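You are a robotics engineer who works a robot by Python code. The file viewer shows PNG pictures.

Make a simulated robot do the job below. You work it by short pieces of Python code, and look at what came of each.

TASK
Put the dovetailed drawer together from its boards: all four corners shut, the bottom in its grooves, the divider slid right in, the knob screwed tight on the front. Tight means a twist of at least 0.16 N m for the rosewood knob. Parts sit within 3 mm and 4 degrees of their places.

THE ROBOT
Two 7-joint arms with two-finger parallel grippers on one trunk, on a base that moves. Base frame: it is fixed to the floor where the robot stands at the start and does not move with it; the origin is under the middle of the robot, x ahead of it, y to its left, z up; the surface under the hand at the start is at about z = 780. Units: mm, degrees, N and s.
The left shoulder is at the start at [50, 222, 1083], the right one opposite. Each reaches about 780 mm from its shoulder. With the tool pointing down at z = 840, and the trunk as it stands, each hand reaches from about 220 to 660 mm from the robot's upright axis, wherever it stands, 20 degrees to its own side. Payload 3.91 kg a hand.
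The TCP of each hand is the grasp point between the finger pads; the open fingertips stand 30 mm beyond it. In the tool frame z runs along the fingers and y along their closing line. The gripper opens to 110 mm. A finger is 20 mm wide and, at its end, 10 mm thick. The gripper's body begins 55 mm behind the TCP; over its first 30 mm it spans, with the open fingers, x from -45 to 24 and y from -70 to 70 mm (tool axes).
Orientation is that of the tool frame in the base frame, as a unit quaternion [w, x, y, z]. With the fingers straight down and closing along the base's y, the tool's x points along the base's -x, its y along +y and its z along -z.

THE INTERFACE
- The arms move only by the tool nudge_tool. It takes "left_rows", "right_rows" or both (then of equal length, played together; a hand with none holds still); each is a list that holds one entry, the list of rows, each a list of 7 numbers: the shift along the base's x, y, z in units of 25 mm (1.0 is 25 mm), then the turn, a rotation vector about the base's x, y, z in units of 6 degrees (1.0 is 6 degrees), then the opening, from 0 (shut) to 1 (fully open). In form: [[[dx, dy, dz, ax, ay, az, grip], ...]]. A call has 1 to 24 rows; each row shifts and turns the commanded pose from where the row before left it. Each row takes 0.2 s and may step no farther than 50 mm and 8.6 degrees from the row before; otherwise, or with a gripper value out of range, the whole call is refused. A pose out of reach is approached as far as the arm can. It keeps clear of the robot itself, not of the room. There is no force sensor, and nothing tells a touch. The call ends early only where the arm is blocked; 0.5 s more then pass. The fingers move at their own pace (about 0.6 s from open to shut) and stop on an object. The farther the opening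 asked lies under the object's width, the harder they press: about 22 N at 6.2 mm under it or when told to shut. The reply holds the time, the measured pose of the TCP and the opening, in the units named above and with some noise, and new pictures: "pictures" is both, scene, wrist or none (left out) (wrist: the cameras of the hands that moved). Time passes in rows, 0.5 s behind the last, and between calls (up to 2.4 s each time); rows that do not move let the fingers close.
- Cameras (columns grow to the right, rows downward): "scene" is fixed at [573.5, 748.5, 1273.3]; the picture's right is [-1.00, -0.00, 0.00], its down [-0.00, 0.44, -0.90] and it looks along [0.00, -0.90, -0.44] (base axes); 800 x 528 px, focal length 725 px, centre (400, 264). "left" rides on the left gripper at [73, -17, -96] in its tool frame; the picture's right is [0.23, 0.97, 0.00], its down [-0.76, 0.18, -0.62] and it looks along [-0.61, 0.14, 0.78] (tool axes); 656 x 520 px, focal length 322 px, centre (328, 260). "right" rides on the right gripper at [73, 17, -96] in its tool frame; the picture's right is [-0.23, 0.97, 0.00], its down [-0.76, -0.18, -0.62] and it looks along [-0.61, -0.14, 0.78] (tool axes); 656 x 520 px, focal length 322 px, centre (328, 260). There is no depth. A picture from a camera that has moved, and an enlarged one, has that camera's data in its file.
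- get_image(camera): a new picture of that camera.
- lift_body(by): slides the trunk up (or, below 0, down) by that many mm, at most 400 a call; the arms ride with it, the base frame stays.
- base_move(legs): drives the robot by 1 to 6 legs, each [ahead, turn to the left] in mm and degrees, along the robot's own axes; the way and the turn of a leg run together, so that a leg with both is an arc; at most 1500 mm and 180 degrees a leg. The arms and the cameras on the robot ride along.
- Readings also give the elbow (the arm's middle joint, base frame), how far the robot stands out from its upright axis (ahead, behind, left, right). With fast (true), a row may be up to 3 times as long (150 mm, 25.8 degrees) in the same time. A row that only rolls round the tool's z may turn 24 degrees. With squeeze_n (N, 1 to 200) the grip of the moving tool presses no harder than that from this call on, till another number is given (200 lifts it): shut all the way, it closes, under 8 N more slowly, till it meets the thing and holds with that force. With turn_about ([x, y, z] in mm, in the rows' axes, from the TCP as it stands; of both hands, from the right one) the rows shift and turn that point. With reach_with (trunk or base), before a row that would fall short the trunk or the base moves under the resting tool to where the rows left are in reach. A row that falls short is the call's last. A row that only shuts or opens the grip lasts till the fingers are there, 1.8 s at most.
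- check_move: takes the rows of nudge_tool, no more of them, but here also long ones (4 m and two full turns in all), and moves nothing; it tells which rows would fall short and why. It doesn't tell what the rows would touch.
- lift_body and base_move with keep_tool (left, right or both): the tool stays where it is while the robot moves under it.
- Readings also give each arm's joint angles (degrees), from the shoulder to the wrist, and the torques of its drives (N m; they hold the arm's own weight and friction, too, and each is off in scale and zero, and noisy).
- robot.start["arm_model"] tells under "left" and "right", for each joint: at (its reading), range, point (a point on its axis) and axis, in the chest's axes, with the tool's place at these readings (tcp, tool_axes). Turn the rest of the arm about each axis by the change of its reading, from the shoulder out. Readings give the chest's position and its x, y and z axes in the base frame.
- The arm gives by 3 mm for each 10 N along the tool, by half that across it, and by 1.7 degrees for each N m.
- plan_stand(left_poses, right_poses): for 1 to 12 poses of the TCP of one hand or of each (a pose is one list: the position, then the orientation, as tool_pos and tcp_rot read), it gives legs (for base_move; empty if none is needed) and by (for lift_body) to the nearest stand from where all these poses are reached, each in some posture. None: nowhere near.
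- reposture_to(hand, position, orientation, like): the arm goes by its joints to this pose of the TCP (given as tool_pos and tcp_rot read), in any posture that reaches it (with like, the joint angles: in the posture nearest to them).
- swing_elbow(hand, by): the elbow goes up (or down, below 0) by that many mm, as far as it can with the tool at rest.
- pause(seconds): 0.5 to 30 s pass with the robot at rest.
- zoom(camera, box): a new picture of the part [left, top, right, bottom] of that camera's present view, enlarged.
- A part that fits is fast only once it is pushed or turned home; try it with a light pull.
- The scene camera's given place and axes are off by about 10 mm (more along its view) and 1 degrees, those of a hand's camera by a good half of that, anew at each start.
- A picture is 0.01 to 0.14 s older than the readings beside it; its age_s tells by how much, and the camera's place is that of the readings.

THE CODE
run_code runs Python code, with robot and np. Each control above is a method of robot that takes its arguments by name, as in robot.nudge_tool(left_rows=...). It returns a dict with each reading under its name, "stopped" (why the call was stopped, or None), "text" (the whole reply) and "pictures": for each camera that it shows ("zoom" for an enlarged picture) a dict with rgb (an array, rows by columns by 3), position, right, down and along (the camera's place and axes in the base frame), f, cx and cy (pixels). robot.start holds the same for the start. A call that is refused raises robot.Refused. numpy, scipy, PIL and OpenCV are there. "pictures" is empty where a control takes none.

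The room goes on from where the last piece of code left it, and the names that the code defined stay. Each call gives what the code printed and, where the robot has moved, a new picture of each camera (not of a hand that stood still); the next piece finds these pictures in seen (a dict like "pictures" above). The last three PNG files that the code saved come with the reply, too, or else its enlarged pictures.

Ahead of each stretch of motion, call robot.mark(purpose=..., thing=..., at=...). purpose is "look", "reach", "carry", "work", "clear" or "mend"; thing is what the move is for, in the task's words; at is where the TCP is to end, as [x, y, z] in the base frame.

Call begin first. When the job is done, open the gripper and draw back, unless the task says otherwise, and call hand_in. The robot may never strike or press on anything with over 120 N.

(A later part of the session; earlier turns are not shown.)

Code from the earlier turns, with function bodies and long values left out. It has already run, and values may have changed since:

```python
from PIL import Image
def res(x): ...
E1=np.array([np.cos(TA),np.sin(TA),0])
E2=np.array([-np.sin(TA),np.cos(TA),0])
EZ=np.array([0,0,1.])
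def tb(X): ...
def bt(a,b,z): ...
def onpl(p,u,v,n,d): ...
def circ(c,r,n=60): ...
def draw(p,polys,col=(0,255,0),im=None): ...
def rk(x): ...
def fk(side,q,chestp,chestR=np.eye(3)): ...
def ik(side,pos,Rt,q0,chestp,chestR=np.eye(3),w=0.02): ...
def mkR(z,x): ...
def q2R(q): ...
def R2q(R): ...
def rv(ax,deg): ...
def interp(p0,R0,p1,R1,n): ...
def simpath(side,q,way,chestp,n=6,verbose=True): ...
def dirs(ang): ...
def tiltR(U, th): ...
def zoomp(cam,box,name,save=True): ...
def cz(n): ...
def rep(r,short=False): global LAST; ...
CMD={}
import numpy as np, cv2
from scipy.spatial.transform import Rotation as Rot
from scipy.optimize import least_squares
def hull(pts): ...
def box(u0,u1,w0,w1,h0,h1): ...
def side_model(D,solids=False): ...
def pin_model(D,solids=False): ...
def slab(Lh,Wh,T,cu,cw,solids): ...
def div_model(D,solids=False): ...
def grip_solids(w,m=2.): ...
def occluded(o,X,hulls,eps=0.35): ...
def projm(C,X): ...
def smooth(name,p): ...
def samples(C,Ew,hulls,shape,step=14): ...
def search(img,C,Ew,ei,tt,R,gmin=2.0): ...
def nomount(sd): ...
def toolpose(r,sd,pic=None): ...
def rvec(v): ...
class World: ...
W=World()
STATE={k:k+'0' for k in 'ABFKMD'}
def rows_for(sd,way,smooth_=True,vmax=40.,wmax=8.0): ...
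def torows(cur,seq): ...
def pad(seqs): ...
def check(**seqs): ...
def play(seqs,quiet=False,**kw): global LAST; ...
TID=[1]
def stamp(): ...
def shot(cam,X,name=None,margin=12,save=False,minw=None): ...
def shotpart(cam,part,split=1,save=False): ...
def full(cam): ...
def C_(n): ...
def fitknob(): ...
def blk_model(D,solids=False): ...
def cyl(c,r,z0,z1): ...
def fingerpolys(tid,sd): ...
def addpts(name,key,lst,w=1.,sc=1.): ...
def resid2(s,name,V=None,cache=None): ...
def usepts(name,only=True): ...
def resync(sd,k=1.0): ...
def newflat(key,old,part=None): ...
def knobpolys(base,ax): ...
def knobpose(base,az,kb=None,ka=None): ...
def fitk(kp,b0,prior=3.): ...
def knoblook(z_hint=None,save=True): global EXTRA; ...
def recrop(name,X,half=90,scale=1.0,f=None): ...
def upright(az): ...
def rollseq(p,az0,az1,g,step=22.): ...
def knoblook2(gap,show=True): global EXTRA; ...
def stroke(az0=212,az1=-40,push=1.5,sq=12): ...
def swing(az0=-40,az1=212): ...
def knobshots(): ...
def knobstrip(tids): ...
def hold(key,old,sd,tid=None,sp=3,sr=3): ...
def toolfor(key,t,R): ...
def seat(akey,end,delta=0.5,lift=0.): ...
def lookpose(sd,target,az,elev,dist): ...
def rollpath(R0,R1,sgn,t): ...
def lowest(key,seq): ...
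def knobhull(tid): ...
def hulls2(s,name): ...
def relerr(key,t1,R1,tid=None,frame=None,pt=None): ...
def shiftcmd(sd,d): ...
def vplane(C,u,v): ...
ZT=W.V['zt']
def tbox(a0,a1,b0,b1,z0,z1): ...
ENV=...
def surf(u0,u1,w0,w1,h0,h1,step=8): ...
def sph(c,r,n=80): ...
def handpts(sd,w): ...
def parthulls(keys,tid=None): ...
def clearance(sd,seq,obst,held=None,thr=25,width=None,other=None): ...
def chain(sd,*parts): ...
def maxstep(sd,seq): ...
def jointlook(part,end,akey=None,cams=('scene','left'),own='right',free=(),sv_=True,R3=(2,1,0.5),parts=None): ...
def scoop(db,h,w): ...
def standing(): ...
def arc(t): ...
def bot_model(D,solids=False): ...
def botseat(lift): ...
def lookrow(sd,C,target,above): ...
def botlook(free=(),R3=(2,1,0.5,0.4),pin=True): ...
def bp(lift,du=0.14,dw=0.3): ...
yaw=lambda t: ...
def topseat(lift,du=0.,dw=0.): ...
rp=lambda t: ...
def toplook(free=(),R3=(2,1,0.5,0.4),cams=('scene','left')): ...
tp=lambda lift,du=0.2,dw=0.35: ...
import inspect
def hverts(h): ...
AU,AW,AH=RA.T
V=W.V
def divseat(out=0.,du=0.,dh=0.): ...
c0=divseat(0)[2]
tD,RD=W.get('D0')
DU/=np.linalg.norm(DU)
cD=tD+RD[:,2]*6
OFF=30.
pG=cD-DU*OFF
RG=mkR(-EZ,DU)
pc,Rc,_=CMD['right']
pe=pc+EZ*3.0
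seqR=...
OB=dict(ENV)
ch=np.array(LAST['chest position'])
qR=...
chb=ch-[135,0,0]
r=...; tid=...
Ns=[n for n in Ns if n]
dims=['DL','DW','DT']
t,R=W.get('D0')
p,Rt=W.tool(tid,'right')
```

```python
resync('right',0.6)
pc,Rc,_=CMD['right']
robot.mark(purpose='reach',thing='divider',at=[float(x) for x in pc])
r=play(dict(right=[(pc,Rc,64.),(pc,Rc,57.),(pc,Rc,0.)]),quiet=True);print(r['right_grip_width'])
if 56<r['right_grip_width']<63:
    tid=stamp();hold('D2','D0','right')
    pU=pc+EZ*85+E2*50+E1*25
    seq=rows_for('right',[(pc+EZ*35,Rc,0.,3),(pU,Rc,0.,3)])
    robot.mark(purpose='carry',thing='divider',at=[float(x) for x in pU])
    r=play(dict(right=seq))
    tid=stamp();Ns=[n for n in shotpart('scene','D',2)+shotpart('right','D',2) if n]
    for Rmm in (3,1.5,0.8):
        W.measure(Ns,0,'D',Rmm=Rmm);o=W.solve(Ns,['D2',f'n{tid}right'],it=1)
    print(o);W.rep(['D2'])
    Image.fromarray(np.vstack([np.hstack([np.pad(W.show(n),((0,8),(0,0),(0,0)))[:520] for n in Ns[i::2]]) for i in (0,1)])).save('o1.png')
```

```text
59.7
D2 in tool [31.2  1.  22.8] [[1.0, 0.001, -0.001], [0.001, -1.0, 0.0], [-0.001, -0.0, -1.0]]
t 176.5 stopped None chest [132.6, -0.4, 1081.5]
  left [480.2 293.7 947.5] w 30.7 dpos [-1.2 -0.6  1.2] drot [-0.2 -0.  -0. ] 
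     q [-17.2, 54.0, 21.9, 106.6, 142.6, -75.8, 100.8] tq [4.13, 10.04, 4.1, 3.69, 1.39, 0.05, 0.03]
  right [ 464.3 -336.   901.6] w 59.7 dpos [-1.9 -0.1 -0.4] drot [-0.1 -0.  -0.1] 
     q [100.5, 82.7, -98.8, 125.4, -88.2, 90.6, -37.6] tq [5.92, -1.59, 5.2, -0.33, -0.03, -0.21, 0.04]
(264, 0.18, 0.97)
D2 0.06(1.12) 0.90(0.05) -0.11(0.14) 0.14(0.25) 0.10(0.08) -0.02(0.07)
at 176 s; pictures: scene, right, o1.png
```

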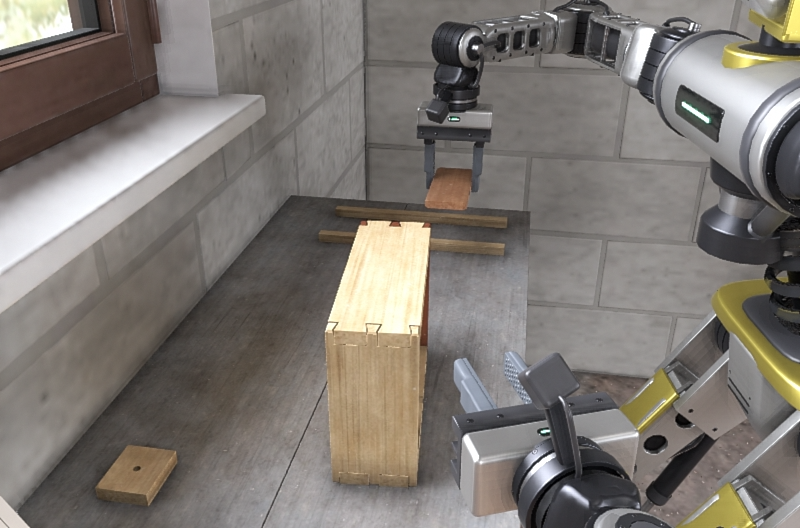

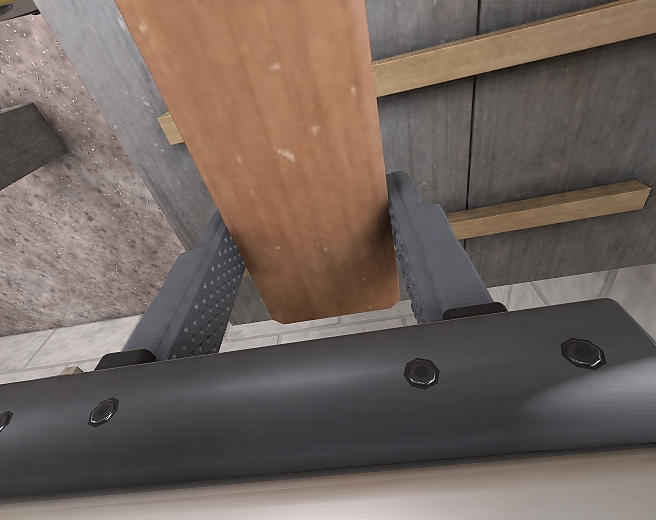

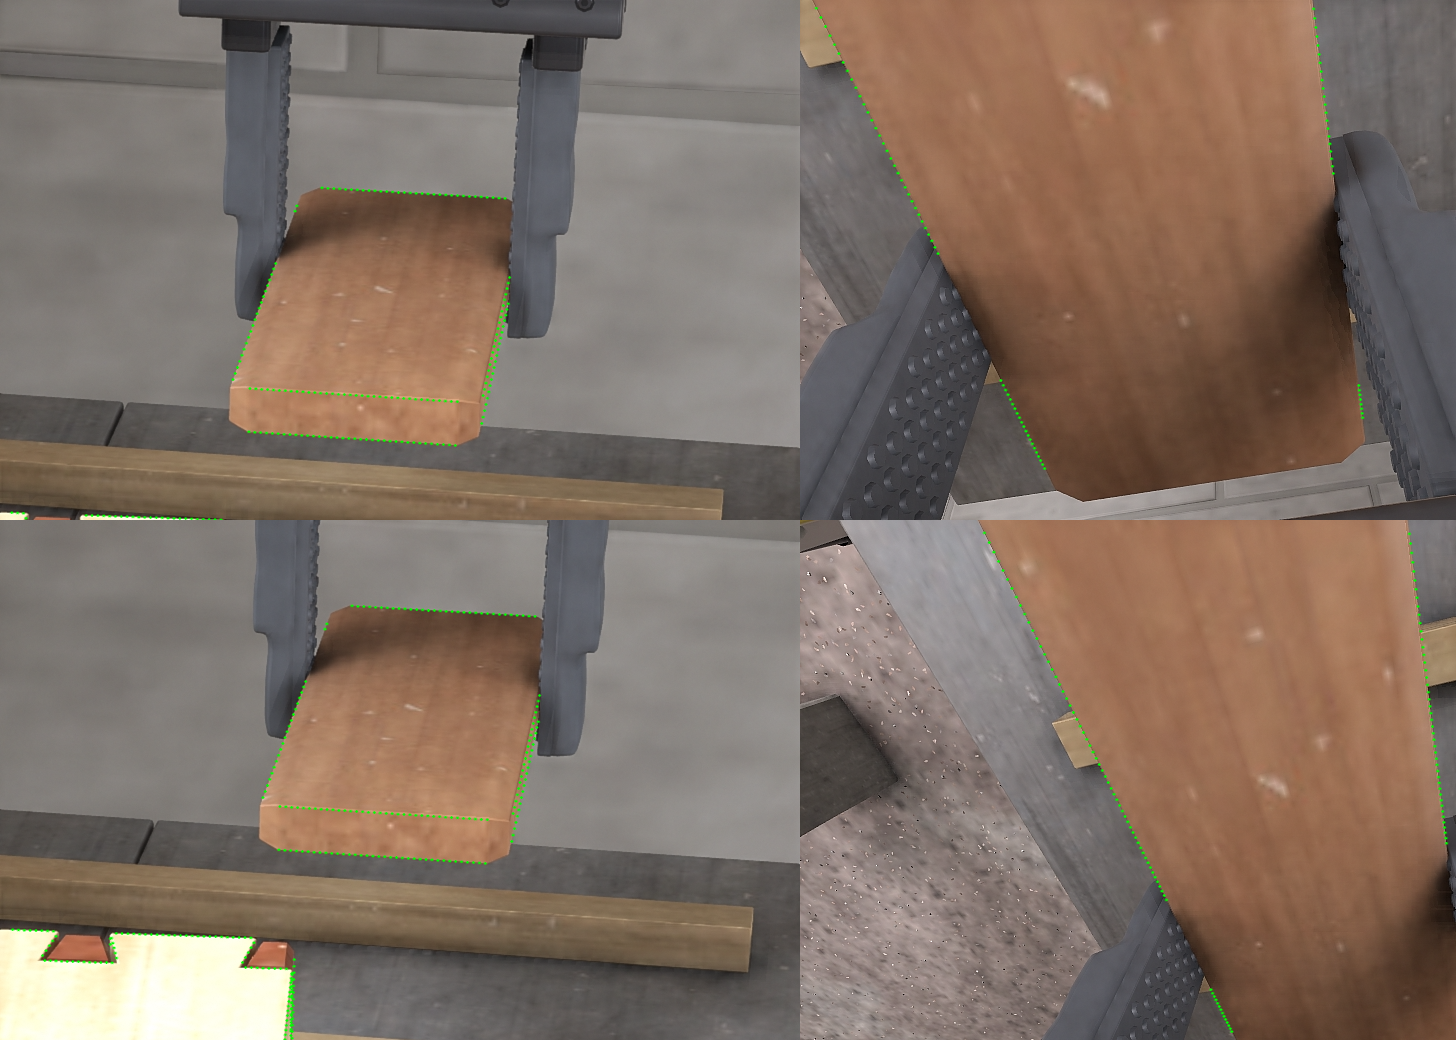

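```python
RI=tiltR(-AW,0);c0=divseat(0)[2];pin=c0+AW*(W.V['DW']+5)+EZ*12
def P7(p,R):return [float(x) for x in p]+[float(x) for x in R2q(R)]
a,b,z,yw=430,110,890,-25
U=rv(EZ,yw)@E1;N=np.cross(EZ,U);c=bt(a,b,z);RH=mkR(N,EZ);pH=c-EZ*31-N*17;RL=tiltR(U,0);pL=c-U*35+EZ*12
r=robot.plan_stand(left_poses=[P7(pL-U*45,RL),P7(pL,RL),P7(pin+AW*75,RI),P7(pin,RI)],right_poses=[P7(pH,RH)]);print(r['text'] if r else r)
print(robot.start['arm_model']['left']['range'])
print({k:robot.start[k] for k in robot.start if k in('robot x, y, heading','stands out','chest position')})
# elbow sweep for the left arm, base 135 back
ch=np.array(LAST['chest position']);rng=np.array(robot.start['arm_model']['left']['range'],float)
def sols(sd,p,R,chp,n=40):
    rng=np.array(robot.start['arm_model'][sd]['range'],float);out=[];rs=np.random.RandomState(0)
    for i in range(n):
        q0=rs.uniform(rng[:,0],rng[:,1])*0.7
        def f(q):
            pp,RR,_=fk(sd,q,chp);return np.r_[pp-p,Rot.from_matrix(RR@R.T).as_rotvec()*200]
        q0=np.clip(q0,rng[:,0]+1,rng[:,1]-1)
        s=least_squares(f,q0,bounds=(rng[:,0],rng[:,1]),max_nfev=60)
        if s.cost<0.1:out.append((np.round(s.x),np.round(tb(fk(sd,s.x,chp)[2][3])),round(float(np.minimum(s.x-rng[:,0],rng[:,1]-s.x).min()))))
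    return sorted(out,key=lambda o:-o[2])
for nm,p,R in (('wait',pL-U*45,RL),('start',pin+AW*75,RI),('end',pin,RI)):
    print(nm)
    for o in sols('left',p,R,ch-[135,0,0])[:8]:print('  ',o)
```

```text
legs: [[0.0, -45.0], [-106.1, 0.0], [0.0, 45.0]]
by: 0.0
[[-66.0, 170.0], [-23.0, 147.0], [-147.0, 147.0], [2.0, 144.0], [-164.0, 164.0], [-115.0, 115.0], [-172.0, 172.0]]
{'robot x, y, heading': [3.9, 2.8, 0.3], 'stands out': [438.0, 293.0, 477.0, 499.0], 'chest position': [0.7, -0.8, 1083.5]}
wait
   (array([ -20.,   10.,  -13.,  137., -139.,   30.,  -32.]), array([-82., 261., 799.]), 7)
   (array([ 27.,  57., -71., 137., -50., -40., -87.]), array([ 50., 478., 926.]), 7)
   (array([-23.,  -6.,  -6., 137.,  52., -43., 128.]), array([-81., 175., 801.]), 7)
   (array([   1.,   46.,  -42.,  137.,  -34.,  -26., -114.]), array([-11., 433., 867.]), 7)
   (array([ -21.,    5.,  -11.,  137., -134.,   34.,  -40.]), array([-84., 232., 797.]), 7)
   (array([ -21.,    8.,  -12.,  137., -136.,   32.,  -36.]), array([-83., 246., 798.]), 7)
   (array([ -23.,   -5.,   -6.,  137., -129.,   42.,  -51.]), array([-82., 181., 800.]), 7)
   (array([ -0.,  45., -41., 137., 148.,  25.,  63.]), array([-15., 428., 863.]), 7)
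start
   (array([  2.,  26., -41., 124., 128.,  48.,  66.]), array([ 12., 346., 808.]), 20)
   (array([-10.,   7., -25., 124., 135.,  31.,  42.]), array([-31., 248., 786.]), 20)
   (array([ 19.,  37., -60., 124., -51., -63., -99.]), array([ 66., 406., 851.]), 20)
   (array([ 35.,  42., -79., 124., -48., -73., -90.]), array([111., 433., 893.]), 20)
   (array([  10.,   32.,  -50.,  124.,  -52.,  -55., -106.]), array([ 39., 380., 828.]), 20)
   (array([  10.,   32.,  -50.,  124.,  -52.,  -55., -106.]), array([ 37., 379., 827.]), 20)
   (array([-10.,   6., -25., 124., 136.,  30.,  41.]), array([-32., 245., 786.]), 20)
   (array([ 54.,  42., -98., 124., -43., -83., -80.]), array([157., 443., 940.]), 20)
end
   (array([  19.,   25.,  -46.,  111.,  -46.,  -48., -108.]), array([ 87., 358., 826.]), 33)
   (array([ 32.,  34., -63., 111., -44., -58., -96.]), array([122., 400., 867.]), 33)
   (array([  15.,   22.,  -41.,  111.,  -46.,  -44., -113.]), array([ 76., 339., 814.]), 33)
   (array([  67.,   37., -105.,  111.,  -34.,  -77.,  -71.]), array([202., 427., 978.]), 33)
   (array([   8.,   12.,  -30.,  111.,  -43.,  -36., -127.]), array([ 53., 289., 793.]), 33)
   (array([  15.,   22.,  -41.,  111.,  -46.,  -44., -114.]), array([ 75., 338., 813.]), 33)
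   (array([ 40.,  36., -73., 111., -42., -63., -89.]), array([141., 414., 892.]), 33)
   (array([  72.,   35., -111.,  111.,  -31.,  -79.,  -67.]), array([215., 424., 997.]), 33)
at 176 s; pictures: scene
```

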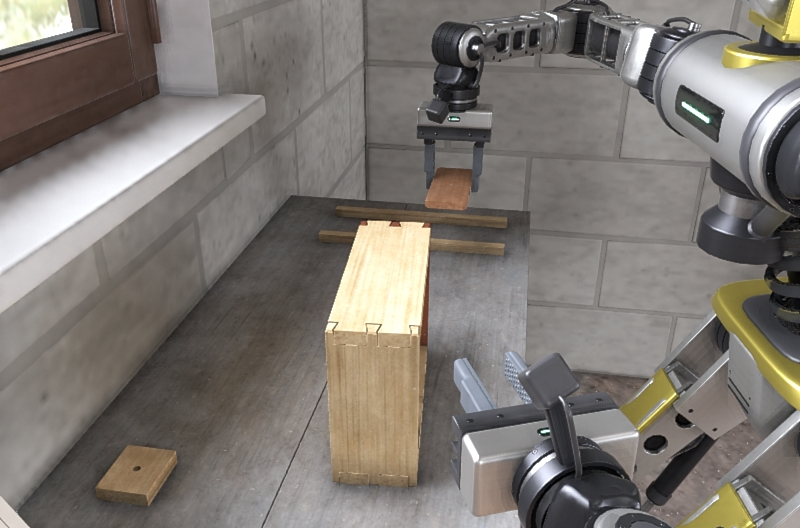

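```python
robot.mark(purpose='carry',thing='divider',at=[float(x) for x in CMD['right'][0]-[135,0,0]])
r=robot.base_move(legs=[[-135,0]]);rep(r)
print(r['text'][:600])
tid=stamp()
for sd in ('left','right'):resync(sd)
print(CMD)
Ns=[]
for c_ in ('scene','left'):
    for k in 'ABFK':Ns+=shotpart(c_,k,2)
Ns+=shotpart('scene','D',1)+shotpart('right','D',2);Ns=[n for n in Ns if n]
for Rmm in (4,2,1,0.6):
    W.measure(Ns,0,'ABFKD',Rmm=Rmm);o=W.solve(Ns,[f'n{tid}left',f'n{tid}right'],it=1)
print(o);W.rep([f'n{tid}left',f'n{tid}right'])
Image.fromarray(W.show(full('left'))).save('o1.png')
```

```text
t 177.6 stopped None chest [-6.4, 1.3, 1082.1]
  left [341.8 293.7 949.5] w 30.7 dpos [-139.6   -0.6    3.2] drot [-0.  -0.1 -0. ] 
     q [-17.3, 54.0, 21.9, 106.6, 142.6, -75.8, 100.8] tq [4.29, 9.12, 4.17, 3.67, 1.31, 0.22, 0.02]
  right [ 326.8 -334.8  903.1] w 59.7 dpos [-139.4    1.1    1.1] drot [-0.  -0.4 -0.1] 
     q [100.4, 82.8, -98.9, 125.5, -88.3, 90.4, -37.7] tq [6.38, -1.56, 5.73, 0.06, -0.02, -0.2, 0.07]
t: 177.6
left_tool_pos: [341.8, 293.7, 949.5]
left_tcp_rot: [0.429, 0.565, -0.445, 0.547]
left_grip_width: 30.7
left_joint angles: [-17.3, 54.0, 21.9, 106.6, 142.6, -75.8, 100.8]
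left_joint torques: [4.29, 9.12, 4.17, 3.67, 1.31, 0.22, 0.02]
left_elbow: [14.2, 464.1, 915.1]
right_tool_pos: [326.8, -334.8, 903.1]
right_tcp_rot: [0.003, 0.765, 0.644, 0.002]
right_grip_width: 59.7
right_joint angles: [100.4, 82.8, -98.9, 125.5, -88.3, 90.4, -37.7]
right_joint torques: [6.38, -1.56, 5.73, 0.06, -0.02, -0.2, 0.07]
right_elbow: [100.5, -514.5, 1087.1]
trunk travel left (down, up): [-324.0, 159.0]
ro
{'left': (array([342.5, 293.4, 948.4]), array([[ 0. , -1. ,  0.2],
       [-0. , -0.2, -1. ],
       [ 1. , -0. , -0. ]]), np.float64(30.0)), 'right': (array([ 327. , -335.2,  902.9]), array([[ 0.2,  1. ,  0. ],
       [ 1. , -0.2, -0. ],
       [-0. ,  0. , -1. ]]), np.float64(0.0))}
(3931, 0.33, 0.93)
n54left 0.74(0.09) 1.06(0.06) -0.49(0.07) -0.06(0.01) -0.04(0.02) 0.08(0.02)
n54right 1.40(0.16) -0.33(0.41) 0.08(0.17) -0.01(0.05) -0.00(0.06) -0.02(0.06)
at 178 s; pictures: scene, right, left, o1.png
```

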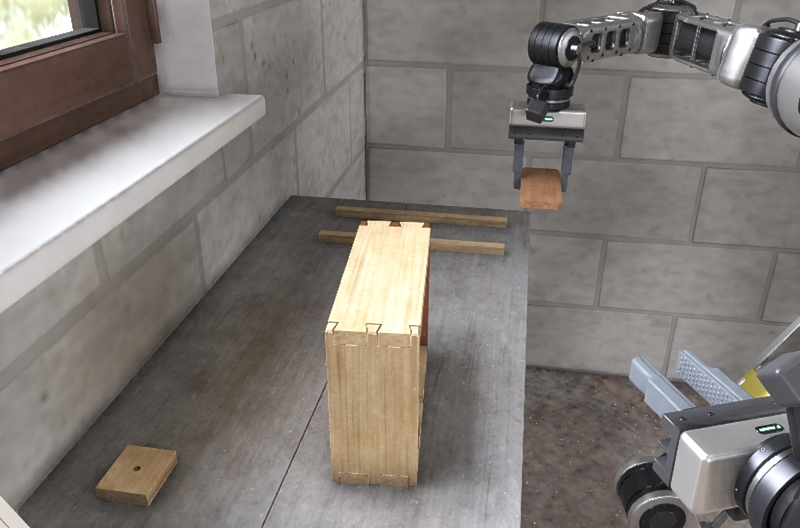

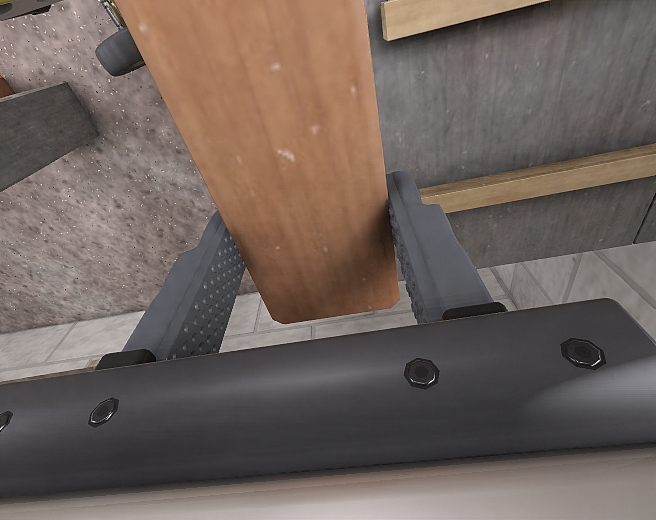

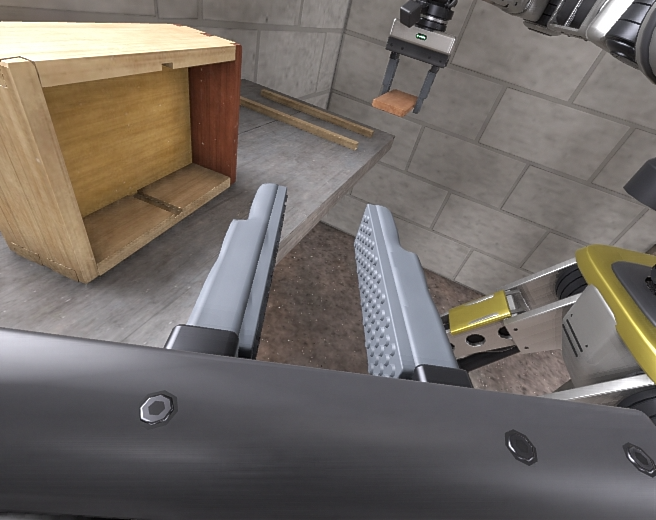

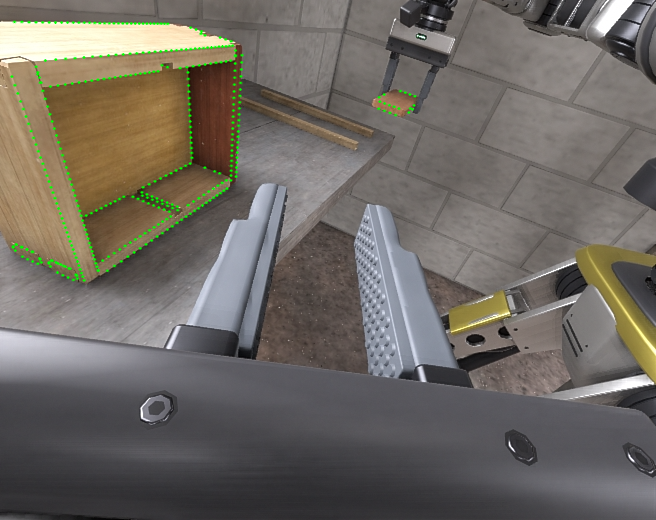

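```python
tA,RA=W.get(STATE['A']);V=W.V
def dadoshots(cams=('left',),zs=(0,1)):
    tA,RA=W.get(STATE['A']);J={}
    for c_ in cams:
        for k in zs:
            h0=V['T'] if k==0 else V['T']+2*V['Q']+0.3
            J[c_,k]=shot(c_,np.array(box(-16,16,20,50,h0-14,h0+14))@RA.T+tA,'dado%d'%k,margin=4)
    return J
J=dadoshots()
Nd=Ns+[n for n in J.values() if n]
for Rmm in (1,0.5):
    W.measure(Nd,0,'ABFKM',Rmm=Rmm);o=W.solve(Nd,[f'n{tid}left','B8'],it=1)
print(o);W.rep(['B8']);tS,RS=topseat(0)
for e in (-1,1):
    a_=relerr(STATE['B'],tS,RS,frame=RA,pt=[-e*112,0,13.8]);print('end',e,np.round(a_[0],2).tolist(),'rot',np.round(a_[1],2).tolist())
Image.fromarray(np.hstack([W.show(J['left',k]) for k in (0,1)])).save('o1.png')
def hand(a,b,z,yw):
    U=rv(EZ,yw)@E1;N=np.cross(EZ,U);c=bt(a,b,z)
    Rp=np.stack([EZ,-U,np.cross(EZ,-U)],1)
    tl,Rl=W.get(STATE['D'],local=True)
    RH=mkR(N,EZ);cl=tl+Rl[:,2]*W.V['DT']/2;pH=c-RH@cl
    return pH,RH,c-U*35+EZ*12,tiltR(U,0),U,N
for cand in [(445,60,890,-20),(440,110,890,-20),(445,20,890,-25)]:
    pH,RH,pL,RL,U,N=hand(*cand)
    p0,R0,_=CMD['right'];l0,Q0,_=CMD['left']
    sR=rows_for('right',[((p0+pH)/2+EZ*15+E1*15,rollpath(R0,RH,0,.55),0.,8),(pH,RH,0.,8)])
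    pw=pL-U*50
    sL=rows_for('left',[((l0+pw)/2+E1*20,rollpath(Q0,RL,0,.5),34.,8),(pw,RL,36.,8)])
    print(cand,maxstep('right',sR),maxstep('left',sL));print(check(left=sL,right=sR)['text'][:700])
```

```text
(4079, 0.32, 0.96)
B8 -0.15(0.09) -0.00(0.02) -0.08(0.05) 0.03(0.04) -0.01(0.01) -0.01(0.01)

end -1 [0.13, 0.52, -0.12] rot [0.02, 0.04, -0.01]
end 1 [0.13, 0.49, -0.27] rot [0.02, 0.04, -0.01]
(445, 60, 890, -20) (18, np.float64(20.5), np.float64(6.3)) (18, np.float64(18.2), np.float64(2.9))
18 rows: left hand would fall short: row 17, 18 (row 17: the arm would meet the robot's body; short by 6.0 mm and 1.0 degrees; another posture of the arm reaches the last pose; with reach_with the robot looks for a place from which the rows are in reach)
left hand would fall short: row 17, 18 (row 17: the arm would meet the robot's body; short by 6.0 mm and 1.0 degrees; another posture of the arm reaches the last pose; with reach_with the robot looks for a place from which the rows are in reach)
(440, 110, 890, -20) (18, np.float64(23.4), np.float64(6.3)) (18, np.float64(15.3), np.float64(2.9))
18 rows: every row is in reach
every row is in reach
(445, 20, 890, -25) (18, np.float64(18.1), np.float64(6.4)) (18, np.float64(20.1), np.float64(2.6))
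18 rows: left hand would fall short: row 17 (row 17: the arm would meet the robot's body; short by 13.0 mm and 2.0 degrees; another posture of the arm reaches the last pose; with reach_with the robot looks for a place from which the rows are in reach)
left hand would fall short: row 17 (row 17: the arm would meet the robot's body; short by 13.0 mm and 2.0 degrees; another posture of the arm reaches the last pose; with reach_with the robot looks for a place from which the rows are in reach)
at 178 s; pictures: scene, o1.png
```

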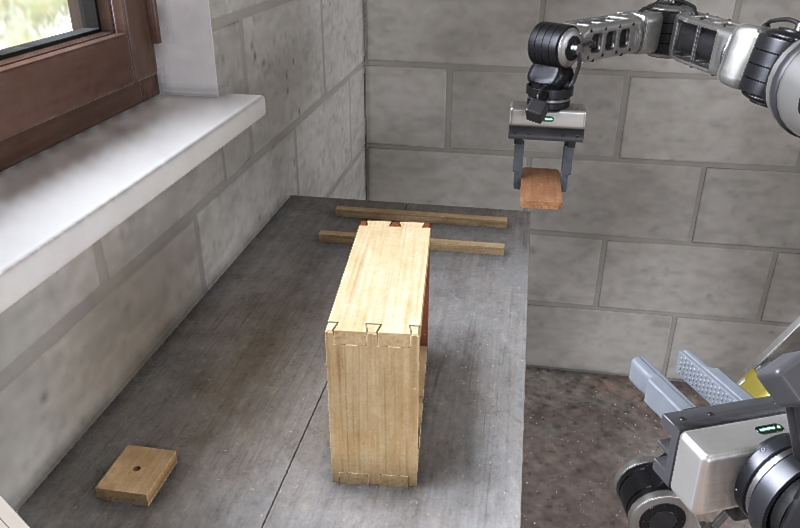

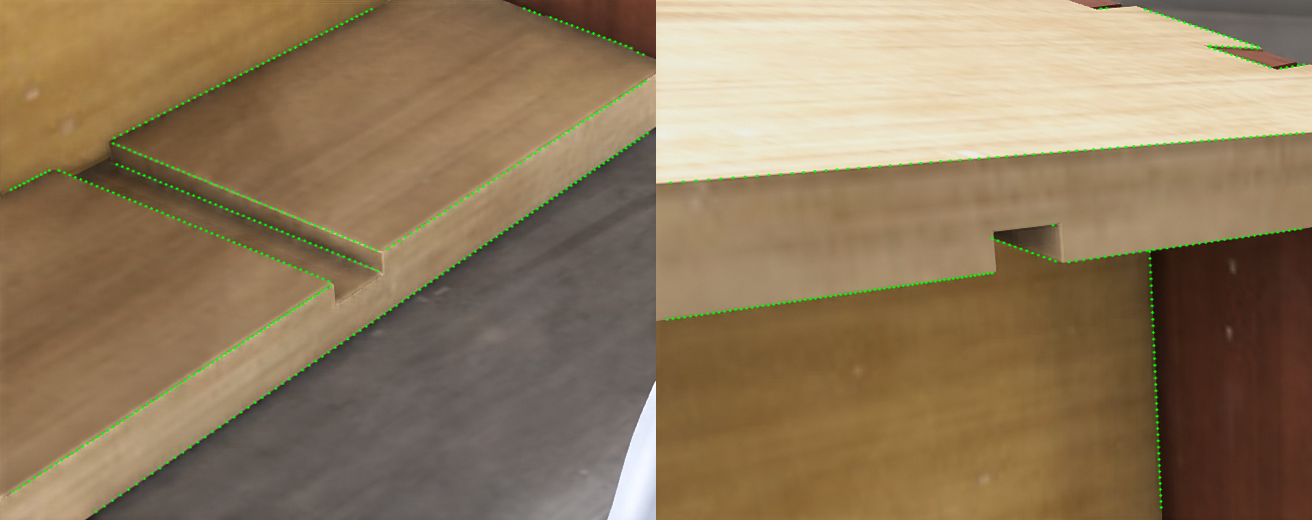

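```python
cand=(438,135,890,-22)
pH,RH,pL,RL,U,N=hand(*cand)
p0,R0,_=CMD['right'];l0,Q0,_=CMD['left']
sR=rows_for('right',[((p0+pH)/2+EZ*15+E1*10,rollpath(R0,RH,0,.6),0.,8),(pH,RH,0.,8)])
pw=pL-U*55
sL=rows_for('left',[(l0+(pw-l0)*0.4+E1*10,rollpath(Q0,RL,0,.5),34.,8),(pw,RL,36.,9),(pL,RL,36.,4)])
sR=sR+[sR[-1]]*(len(sL)-len(sR))
print(maxstep('right',sR),maxstep('left',sL));print(check(left=sL,right=sR)['text'][:500])
OB=dict(ENV);OB.update(parthulls([STATE[k] for k in 'ABFKM']))
clearance('right',sR,OB,held=STATE['D'],width=61,other=sL,thr=40)
clearance('left',sL,OB,thr=40)
# coarse check of all that follows
RI=tiltR(-AW,0);c0=divseat(0)[2];pin=c0+AW*(W.V['DW']+5)+EZ*12
RV=rv(EZ,-10)@RH;pV=pH-N*65+EZ*35-E1*5
cL=[sL[8],sL[16],sL[-1],sL[-1],(pL-E1*5+E2*20,rv(EZ,12)@RL,0),(pin+AW*75,RI,0),(pin+AW*35,RI,0),(pin-AW*3,RI,0),(pin+AW*60,RI,30)]
cR=[sR[8],sR[16],sR[-1],(pH-N*30,RH,80),(pV,RV,80)]+[(pV,RV,80)]*4
print(check(left=cL,right=cR)['text'][:700])
```

```text
(23, np.float64(24.9), np.float64(6.9)) (23, np.float64(13.7), np.float64(2.8))
23 rows: every row is in reach
every row is in reach
right {('fing', 'F14'): (28.9, 17), ('held', 'table'): (35.3, 18), ('fing', 'o_fing'): (19.2, 21), ('held', 'B8'): (38.4, 18), ('held', 'F14'): (38.4, 17), ('body', 'table'): (34.5, 18), ('body', 'o_fing'): (17.3, 20), ('wrist', 'table'): (30.4, 18), ('held', 'o_fing'): (-8.4, 23), ('held', 'A10'): (39.1, 18), ('body', 'o_body'): (27.9, 23)}
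left {}
9 rows: every row is in reach
every row is in reach
at 178 s; pictures: scene
```

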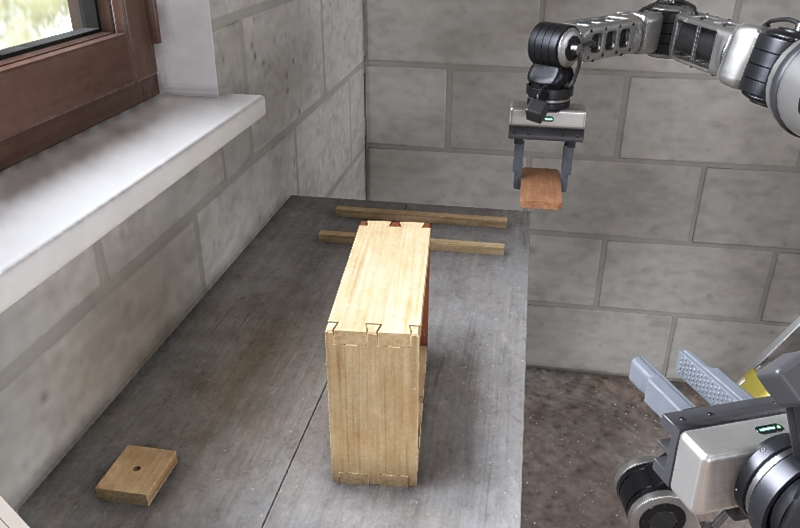

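```python
robot.mark(purpose='carry',thing='divider',at=[float(x) for x in pH])
r=play(dict(left=sL,right=sR))
tid=stamp()
Ns=[]
for c_ in ('scene','left','right'):
    for k in 'ABFK':Ns+=shotpart(c_,k,2)
    Ns+=shotpart(c_,'D',3)
Ns=[n for n in Ns if n]
for Rmm in (3,1.5,0.8):
    W.measure(Ns,0,'ABFKD',Rmm=Rmm);o=W.solve(Ns,[f'n{tid}left',f'n{tid}right','D2'],it=1)
print(o);W.rep([f'n{tid}left',f'n{tid}right','D2'])
t,R=W.get('D2',tid);p,Rt=W.tool(tid,'left');print('centre in left tool',Rt.T@(t+R[:,2]*W.V['DT']/2-p),np.round(Rt.T@R,3).T.tolist())
Image.fromarray(np.hstack([W.show(full('left')),W.show(full('right'))])).save('o1.png')
```

```text
t 183.3 stopped None chest [-3.8, -0.8, 1081.0]
  left [428.   73.9 902.5] w 35.2 dpos [2.5 0.7 0.5] drot [-0.1 -0.1 -0.1] 
     q [20.7, 47.3, -56.1, 128.9, 142.4, 32.9, 78.7] tq [6.37, 2.11, 3.45, 5.55, -0.72, -0.35, -0.01]
  right [449.   40.1 858.5] w 59.7 dpos [ 3.3  0.2 -0.3] drot [-0.3  0.3  0.3] 
     q [30.2, 31.1, -60.6, 105.0, -154.3, 3.6, 15.6] tq [8.99, -0.14, 4.46, 5.33, 0.06, -1.16, 0.11]
(4022, 0.37, 0.87)
n55left -0.05(0.09) 0.72(0.11) -1.13(0.04) 0.05(0.02) 0.10(0.02) 0.13(0.03)
n55right 0.74(0.08) -0.52(0.05) -0.56(0.19) -0.10(0.04) -0.01(0.04) -0.07(0.06)
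D2 -0.57(0.19) 1.09(0.02) -0.65(0.11) -0.53(0.19) 0.15(0.06) 0.04(0.03)

centre in left tool [-14.4  -0.1  36.6] [[1.0, -0.009, 0.0], [0.0, -0.007, -1.0], [0.009, 1.0, -0.007]]
at 183 s; pictures: scene, right, left, o1.png
```

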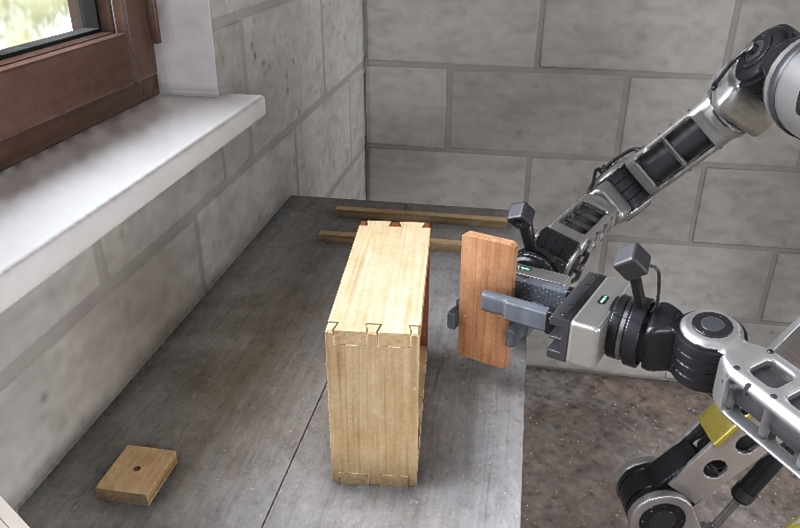

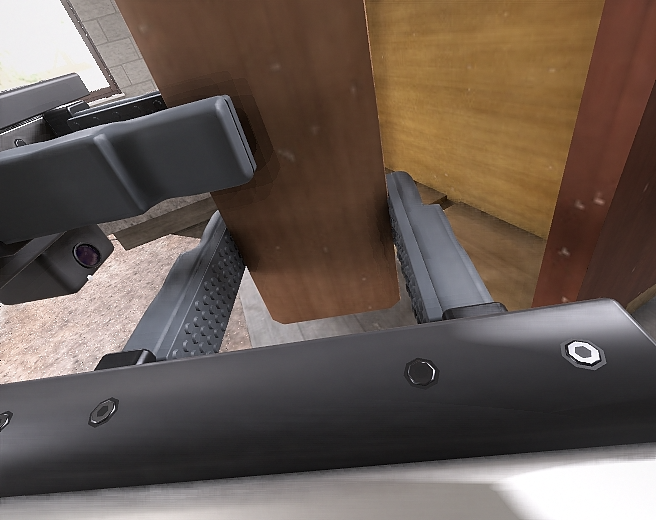

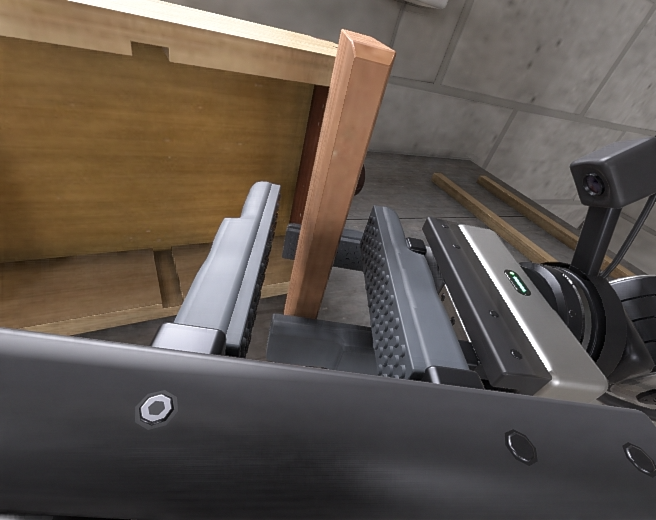

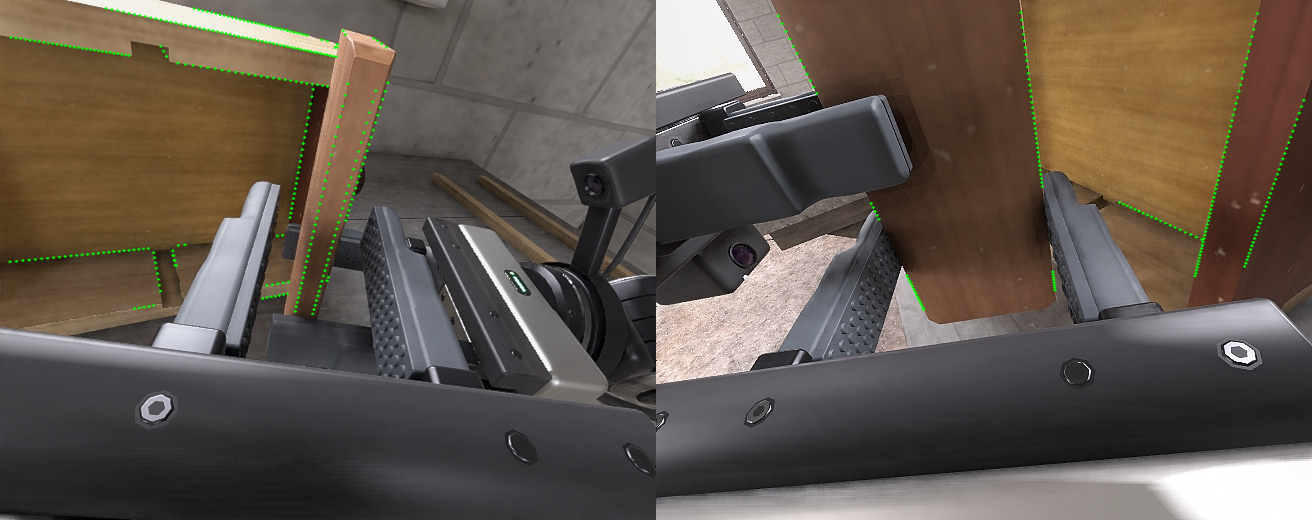

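```python
t,R=W.get('D2',tid);V=W.V
zt=shot('left',np.array(box(55,80,-32,32,-3,15))@R.T+t,'dtop',margin=6)
zs=shot('scene',np.array(box(-80,80,-32,32,-3,15))@R.T+t,'dall',margin=6)
zs2=shot('scene',np.array(box(55,80,-32,32,-3,15))@R.T+t,'dtop',margin=6)
ND=Ns+[zt,zs,zs2]
dims=['DL','DW','DT','Dch','Dcw','Dcu']
for Rmm in (1.5,1,0.7,0.5,0.4):
    W.measure(ND,0,'ABFKD',Rmm=Rmm);o=W.solve(ND,[f'n{tid}left',f'n{tid}right','D2']+dims,it=1)
print(o);W.rep([f'n{tid}left',f'n{tid}right','D2']+dims)
t,R=W.get('D2',tid);p,Rt=W.tool(tid,'left');print('centre in left tool',Rt.T@(t+R[:,2]*W.V['DT']/2-p),np.round(Rt.T@R,3).T.tolist())
Image.fromarray(np.hstack([W.show(n)[:520] for n in (zt,zs2)])).save('o1.png')
Image.fromarray(np.hstack([W.show(n)[:520] for n in Ns if n.startswith('l') and '_D' in n])).save('o2.png')
```

```text
(4581, 0.32, 0.97)
n55left -0.18(0.09) 0.97(0.12) -1.14(0.04) 0.05(0.02) 0.09(0.02) 0.06(0.03)
n55right 0.26(0.06) -0.74(0.05) -0.08(0.18) -0.07(0.04) 0.02(0.04) -0.03(0.06)
D2 -1.23(0.19) 0.92(0.02) -1.25(0.12) 0.22(0.18) 0.20(0.06) 0.04(0.03)
DL 75.36(0.07); DW 30.00(0.03); DT 12.42(0.14); Dch 1.68(0.07); Dcw 4.00(1.00); Dcu 4.00(1.00); 
centre in left tool [-14.6   0.4  36.8] [[1.0, -0.01, 0.001], [0.001, 0.008, -1.0], [0.01, 1.0, 0.008]]
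at 183 s; pictures: o1.png, o2.png
```

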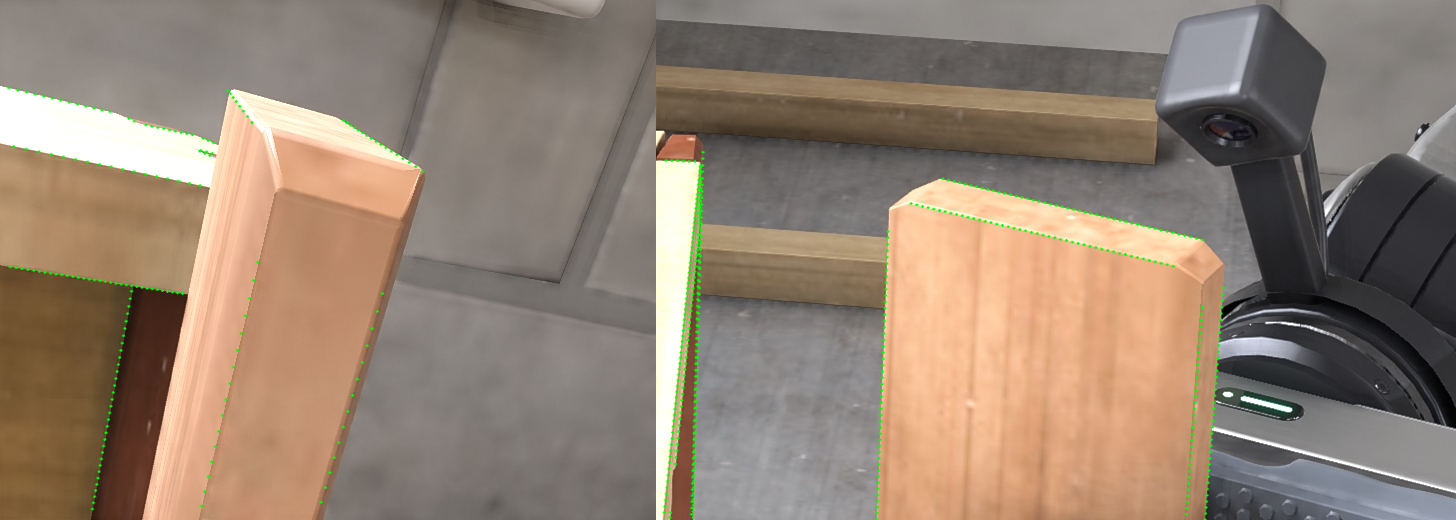

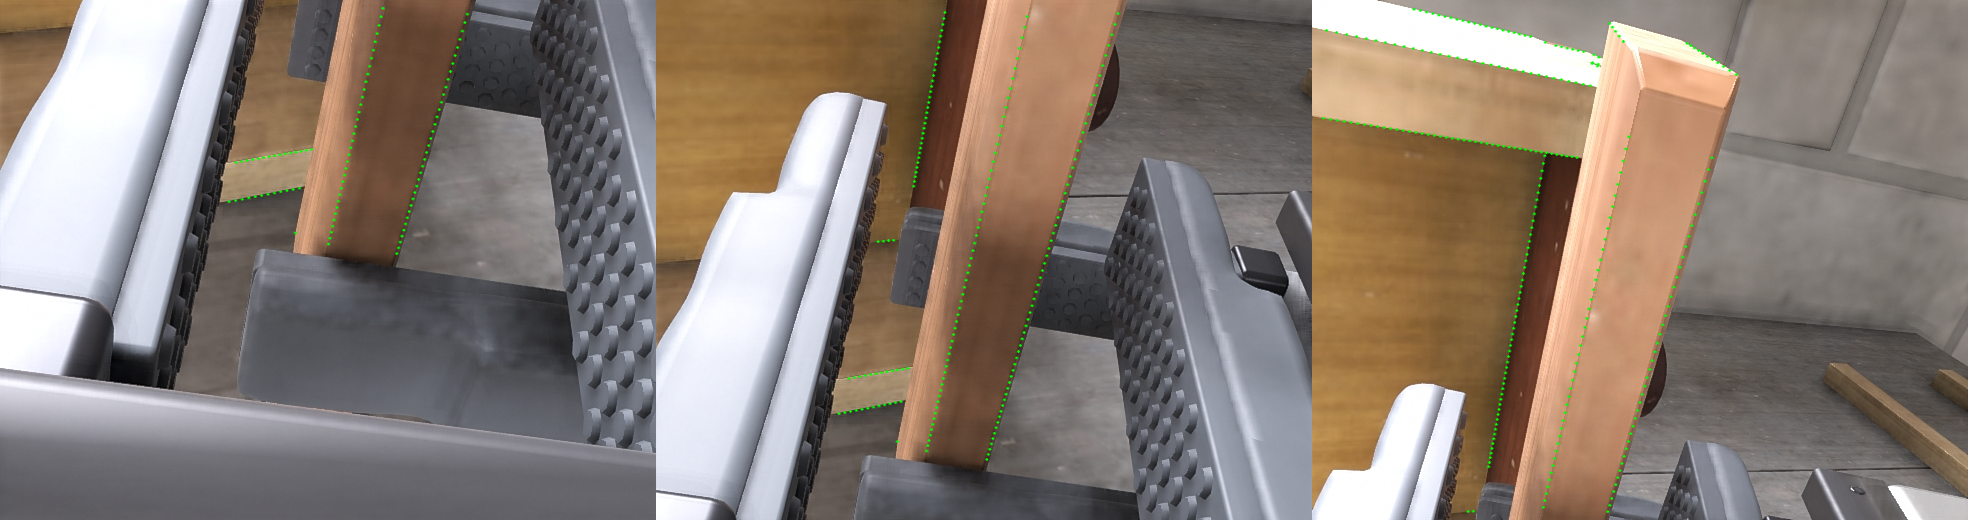

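```python
lc,Lc,_=CMD['left'];rc,Rc,_=CMD['right']
robot.mark(purpose='reach',thing='divider',at=[float(x) for x in lc])
r=play(dict(left=[(lc,Lc,16.),(lc,Lc,9.),(lc,Lc,0.)]),quiet=True);print(r['left_grip_width'])
assert 8<r['left_grip_width']<14
tid=stamp()
t,R=W.get('D2',tid);p,Rt=W.tool(tid,'left');cl=Rt.T@(t+R[:,2]*W.V['DT']/2-p);print(cl,np.round(Rt.T@R,3).T.tolist())
Rl=np.array([[1.,0,0],[0,0,-1],[0,1,0]]).T
W.free('D3',np.array([cl[0],0,cl[2]])-Rl[:,2]*W.V['DT']/2,Rl,'left',2,2);STATE['D']='D3'
def divseat(out=0.,du=0.,dh=0.):
    V=W.V;tA,RA=W.get(STATE['A']);tB,RB=W.get(STATE['B']);u,w,h=RA.T
    lo=tA+h*V['T'];hi=tB+RB[:,2]*V['T'];hi=hi-w*((hi-lo)@w)
    hh=(hi-lo)/np.linalg.norm(hi-lo)
    c=(lo+hi)/2+h*dh+w*(-V['H']/2+V['g2']-0.6+V['DW']+out)+u*du
    R=np.stack([hh,w,np.cross(hh,w)],1)
    return c-R[:,2]*V['DT']/2,R,c
def dp(out,du=0.,dh=0.):return toolfor(STATE['D'],*divseat(out,du,dh)[:2])
pS,RS_=dp(72);print(tb(pS),np.round(RS_,2).T)
pV=rc-N*62+EZ*45;RV=rv(EZ,-8)@Rc
sR=chain('right',[(rc,Rc,68.),(rc,Rc,82.)],('w',[(rc-N*35,Rc,82.,3),(pV,RV,82.,4)]))
sL=chain('left',[(lc,Lc,0.)]*3,('w',[(lc+N*28-U*8,Lc,0.,3),(pS+AW*8,RS_,0.,5),(pS,RS_,0.,2)]))
sR=sR+[sR[-1]]*(len(sL)-len(sR))
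print(maxstep('right',sR),maxstep('left',sL));ck=check(left=sL,right=sR)['text'];print(ck[:300])
clearance('left',sL,OB,held='D3',width=12,thr=40)
clearance('right',sR,OB,thr=40)
for s,s2 in zip(sL,sR):print(np.round(tb(s[0])),np.round(tb(s2[0])))
```

```text
11.2
[-14.8  -1.3  35.9] [[1.0, -0.008, 0.001], [0.001, 0.006, -1.0], [0.008, 1.0, 0.006]]
[424.7 189.3 878.8] [[ 0.   0.   1. ]
 [-0.1 -1.   0. ]
 [ 1.  -0.1  0. ]]
(15, np.float64(13.1), np.float64(2.0)) (15, np.float64(9.7), np.float64(5.5))
15 rows: every row is in reach
every row is in reach
left {('held', 'table'): (9.5, 15), ('held', 'A10'): (11.0, 15), ('held', 'B8'): (10.5, 15)}
right {('fing', 'F14'): (22.6, 2), ('body', 'table'): (34.5, 1), ('wrist', 'table'): (30.4, 1)}
[406. 148. 902.] [431. 119. 859.]
[406. 148. 902.] [431. 119. 859.]
[406. 148. 902.] [430. 116. 859.]
[406. 151. 902.] [427. 108. 859.]
[407. 158. 902.] [423.  97. 859.]
[408. 167. 902.] [419.  88. 862.]
[409. 175. 901.] [416.  80. 870.]
[410. 179. 897.] [413.  74. 881.]
[412. 182. 893.] [411.  68. 893.]
[414. 184. 888.] [409.  63. 901.]
[415. 186. 883.] [408.  61. 904.]
[417. 188. 880.] [408.  61. 904.]
[421. 189. 879.] [408.  61. 904.]
[424. 189. 879.] [408.  61. 904.]
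[425. 189. 879.] [408.  61. 904.]
at 186 s; pictures: scene, right, left
```

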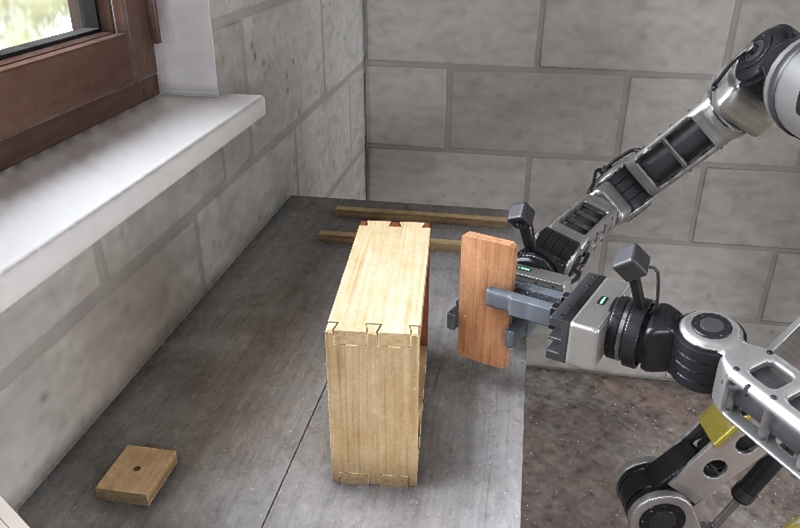

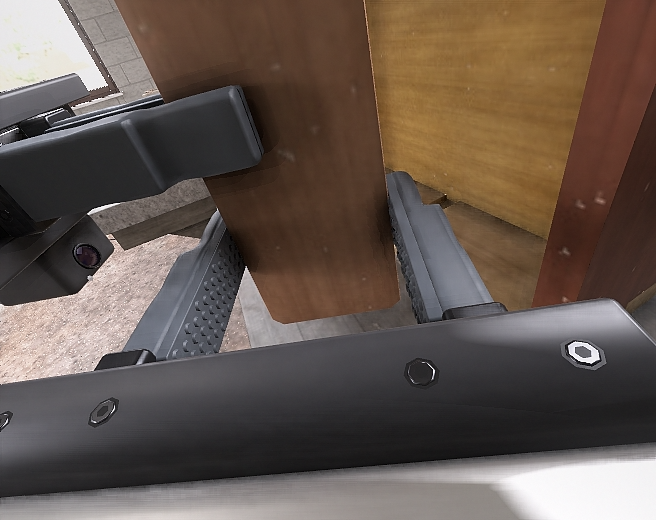

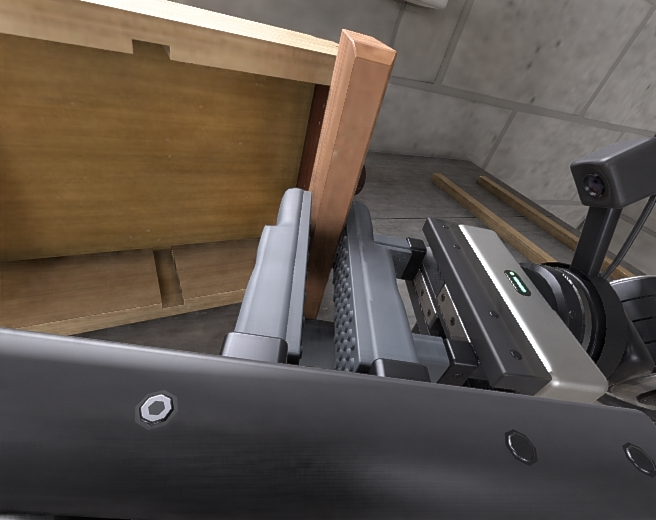

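```python
def divlook(free=(),R3=(2.5,1.2,0.6,0.4),cams=('scene','left','right')):
    tid=stamp();Ns=[]
    for c_ in cams:
        for k in 'ABFK':Ns+=shotpart(c_,k,2)
        Ns+=shotpart(c_,'D',3)
    tA,RA=W.get(STATE['A']);V=W.V;J={}
    for c_ in ('left','right'):
        for k in (0,1):
            h0=V['T'] if k==0 else V['T']+2*V['Q']+0.3
            J[c_,k]=shot(c_,np.array(box(-16,16,25,65,h0-14,h0+14))@RA.T+tA,'dado%d'%k,margin=4)
    Ns=[n for n in Ns+list(J.values()) if n]
    for Rmm in R3:
        W.measure(Ns,0,'ABFKDM',Rmm=Rmm);o=W.solve(Ns,[f'n{tid}left',f'n{tid}right']+list(free),it=1)
    print(o);W.rep([f'n{tid}left',f'n{tid}right']+list(free))
    tS,RS,_=divseat(0);tA,RA=W.get(STATE['A'])
    for nm,pt in (('lead top',[75,-30,6]),('lead low',[-75,-30,6]),('rear mid',[0,30,6])):
        a=relerr(STATE['D'],tS,RS,frame=RA,pt=pt);print(nm,'u,w,h',np.round(a[0],2).tolist(),'rot',np.round(a[1],2).tolist())
    print('left tool-CMD in A',np.round((W.tool(tid,'left')[0]-CMD['left'][0])@RA,2).tolist())
    rowsi=[np.hstack([W.show(J[c_,k])[:520] if J[c_,k] else np.zeros((520,656,3),np.uint8) for c_ in ('left','right')]) for k in (1,0)]
    Image.fromarray(np.vstack(rowsi)).save('o1.png');return Ns
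robot.mark(purpose='carry',thing='divider',at=[float(x) for x in pS])
r=play(dict(left=sL,right=sR))
Ns=divlook(['D3'])
```

```text
t 189.2 stopped None chest [-3.8, -0.8, 1081.1]
  left [454.1 110.3 879.4] w 11.2 dpos [2.4 0.  0.6] drot [-0.   0.2 -0.2] 
     q [13.6, 33.4, -52.6, 123.6, 129.9, 57.1, 75.3] tq [7.15, 0.77, 2.89, 6.3, -1.25, -0.54, 0.05]
  right [415.7 -13.  902.3] w 81.3 dpos [ 3.1 -0.5 -1.5] drot [-0.2  0.2 -0. ] 
     q [8.9, 29.9, -36.9, 123.9, -146.0, 19.9, -2.8] tq [6.54, 1.72, 3.28, 5.78, 0.1, -1.06, 0.04]
(6495, 0.39, 0.93)
n57left 0.33(0.03) 1.83(0.06) -0.23(0.03) 0.02(0.01) 0.13(0.02) -0.01(0.02)
n57right 0.28(0.05) -0.31(0.05) 0.13(0.04) 0.07(0.01) 0.10(0.02) 0.10(0.01)
D3 -0.02(0.03) -1.07(0.03) 0.52(0.04) 0.33(0.07) -0.16(0.02) -0.07(0.03)

lead top u,w,h [1.69, 68.31, -1.48] rot [0.44, -0.09, 0.19]
lead low u,w,h [1.93, 69.45, -1.48] rot [0.44, -0.09, 0.19]
rear mid u,w,h [1.61, 68.88, -1.02] rot [0.44, -0.09, 0.19]
left tool-CMD in A [2.33, -2.11, -0.98]
at 189 s; pictures: scene, right, left, o1.png
```

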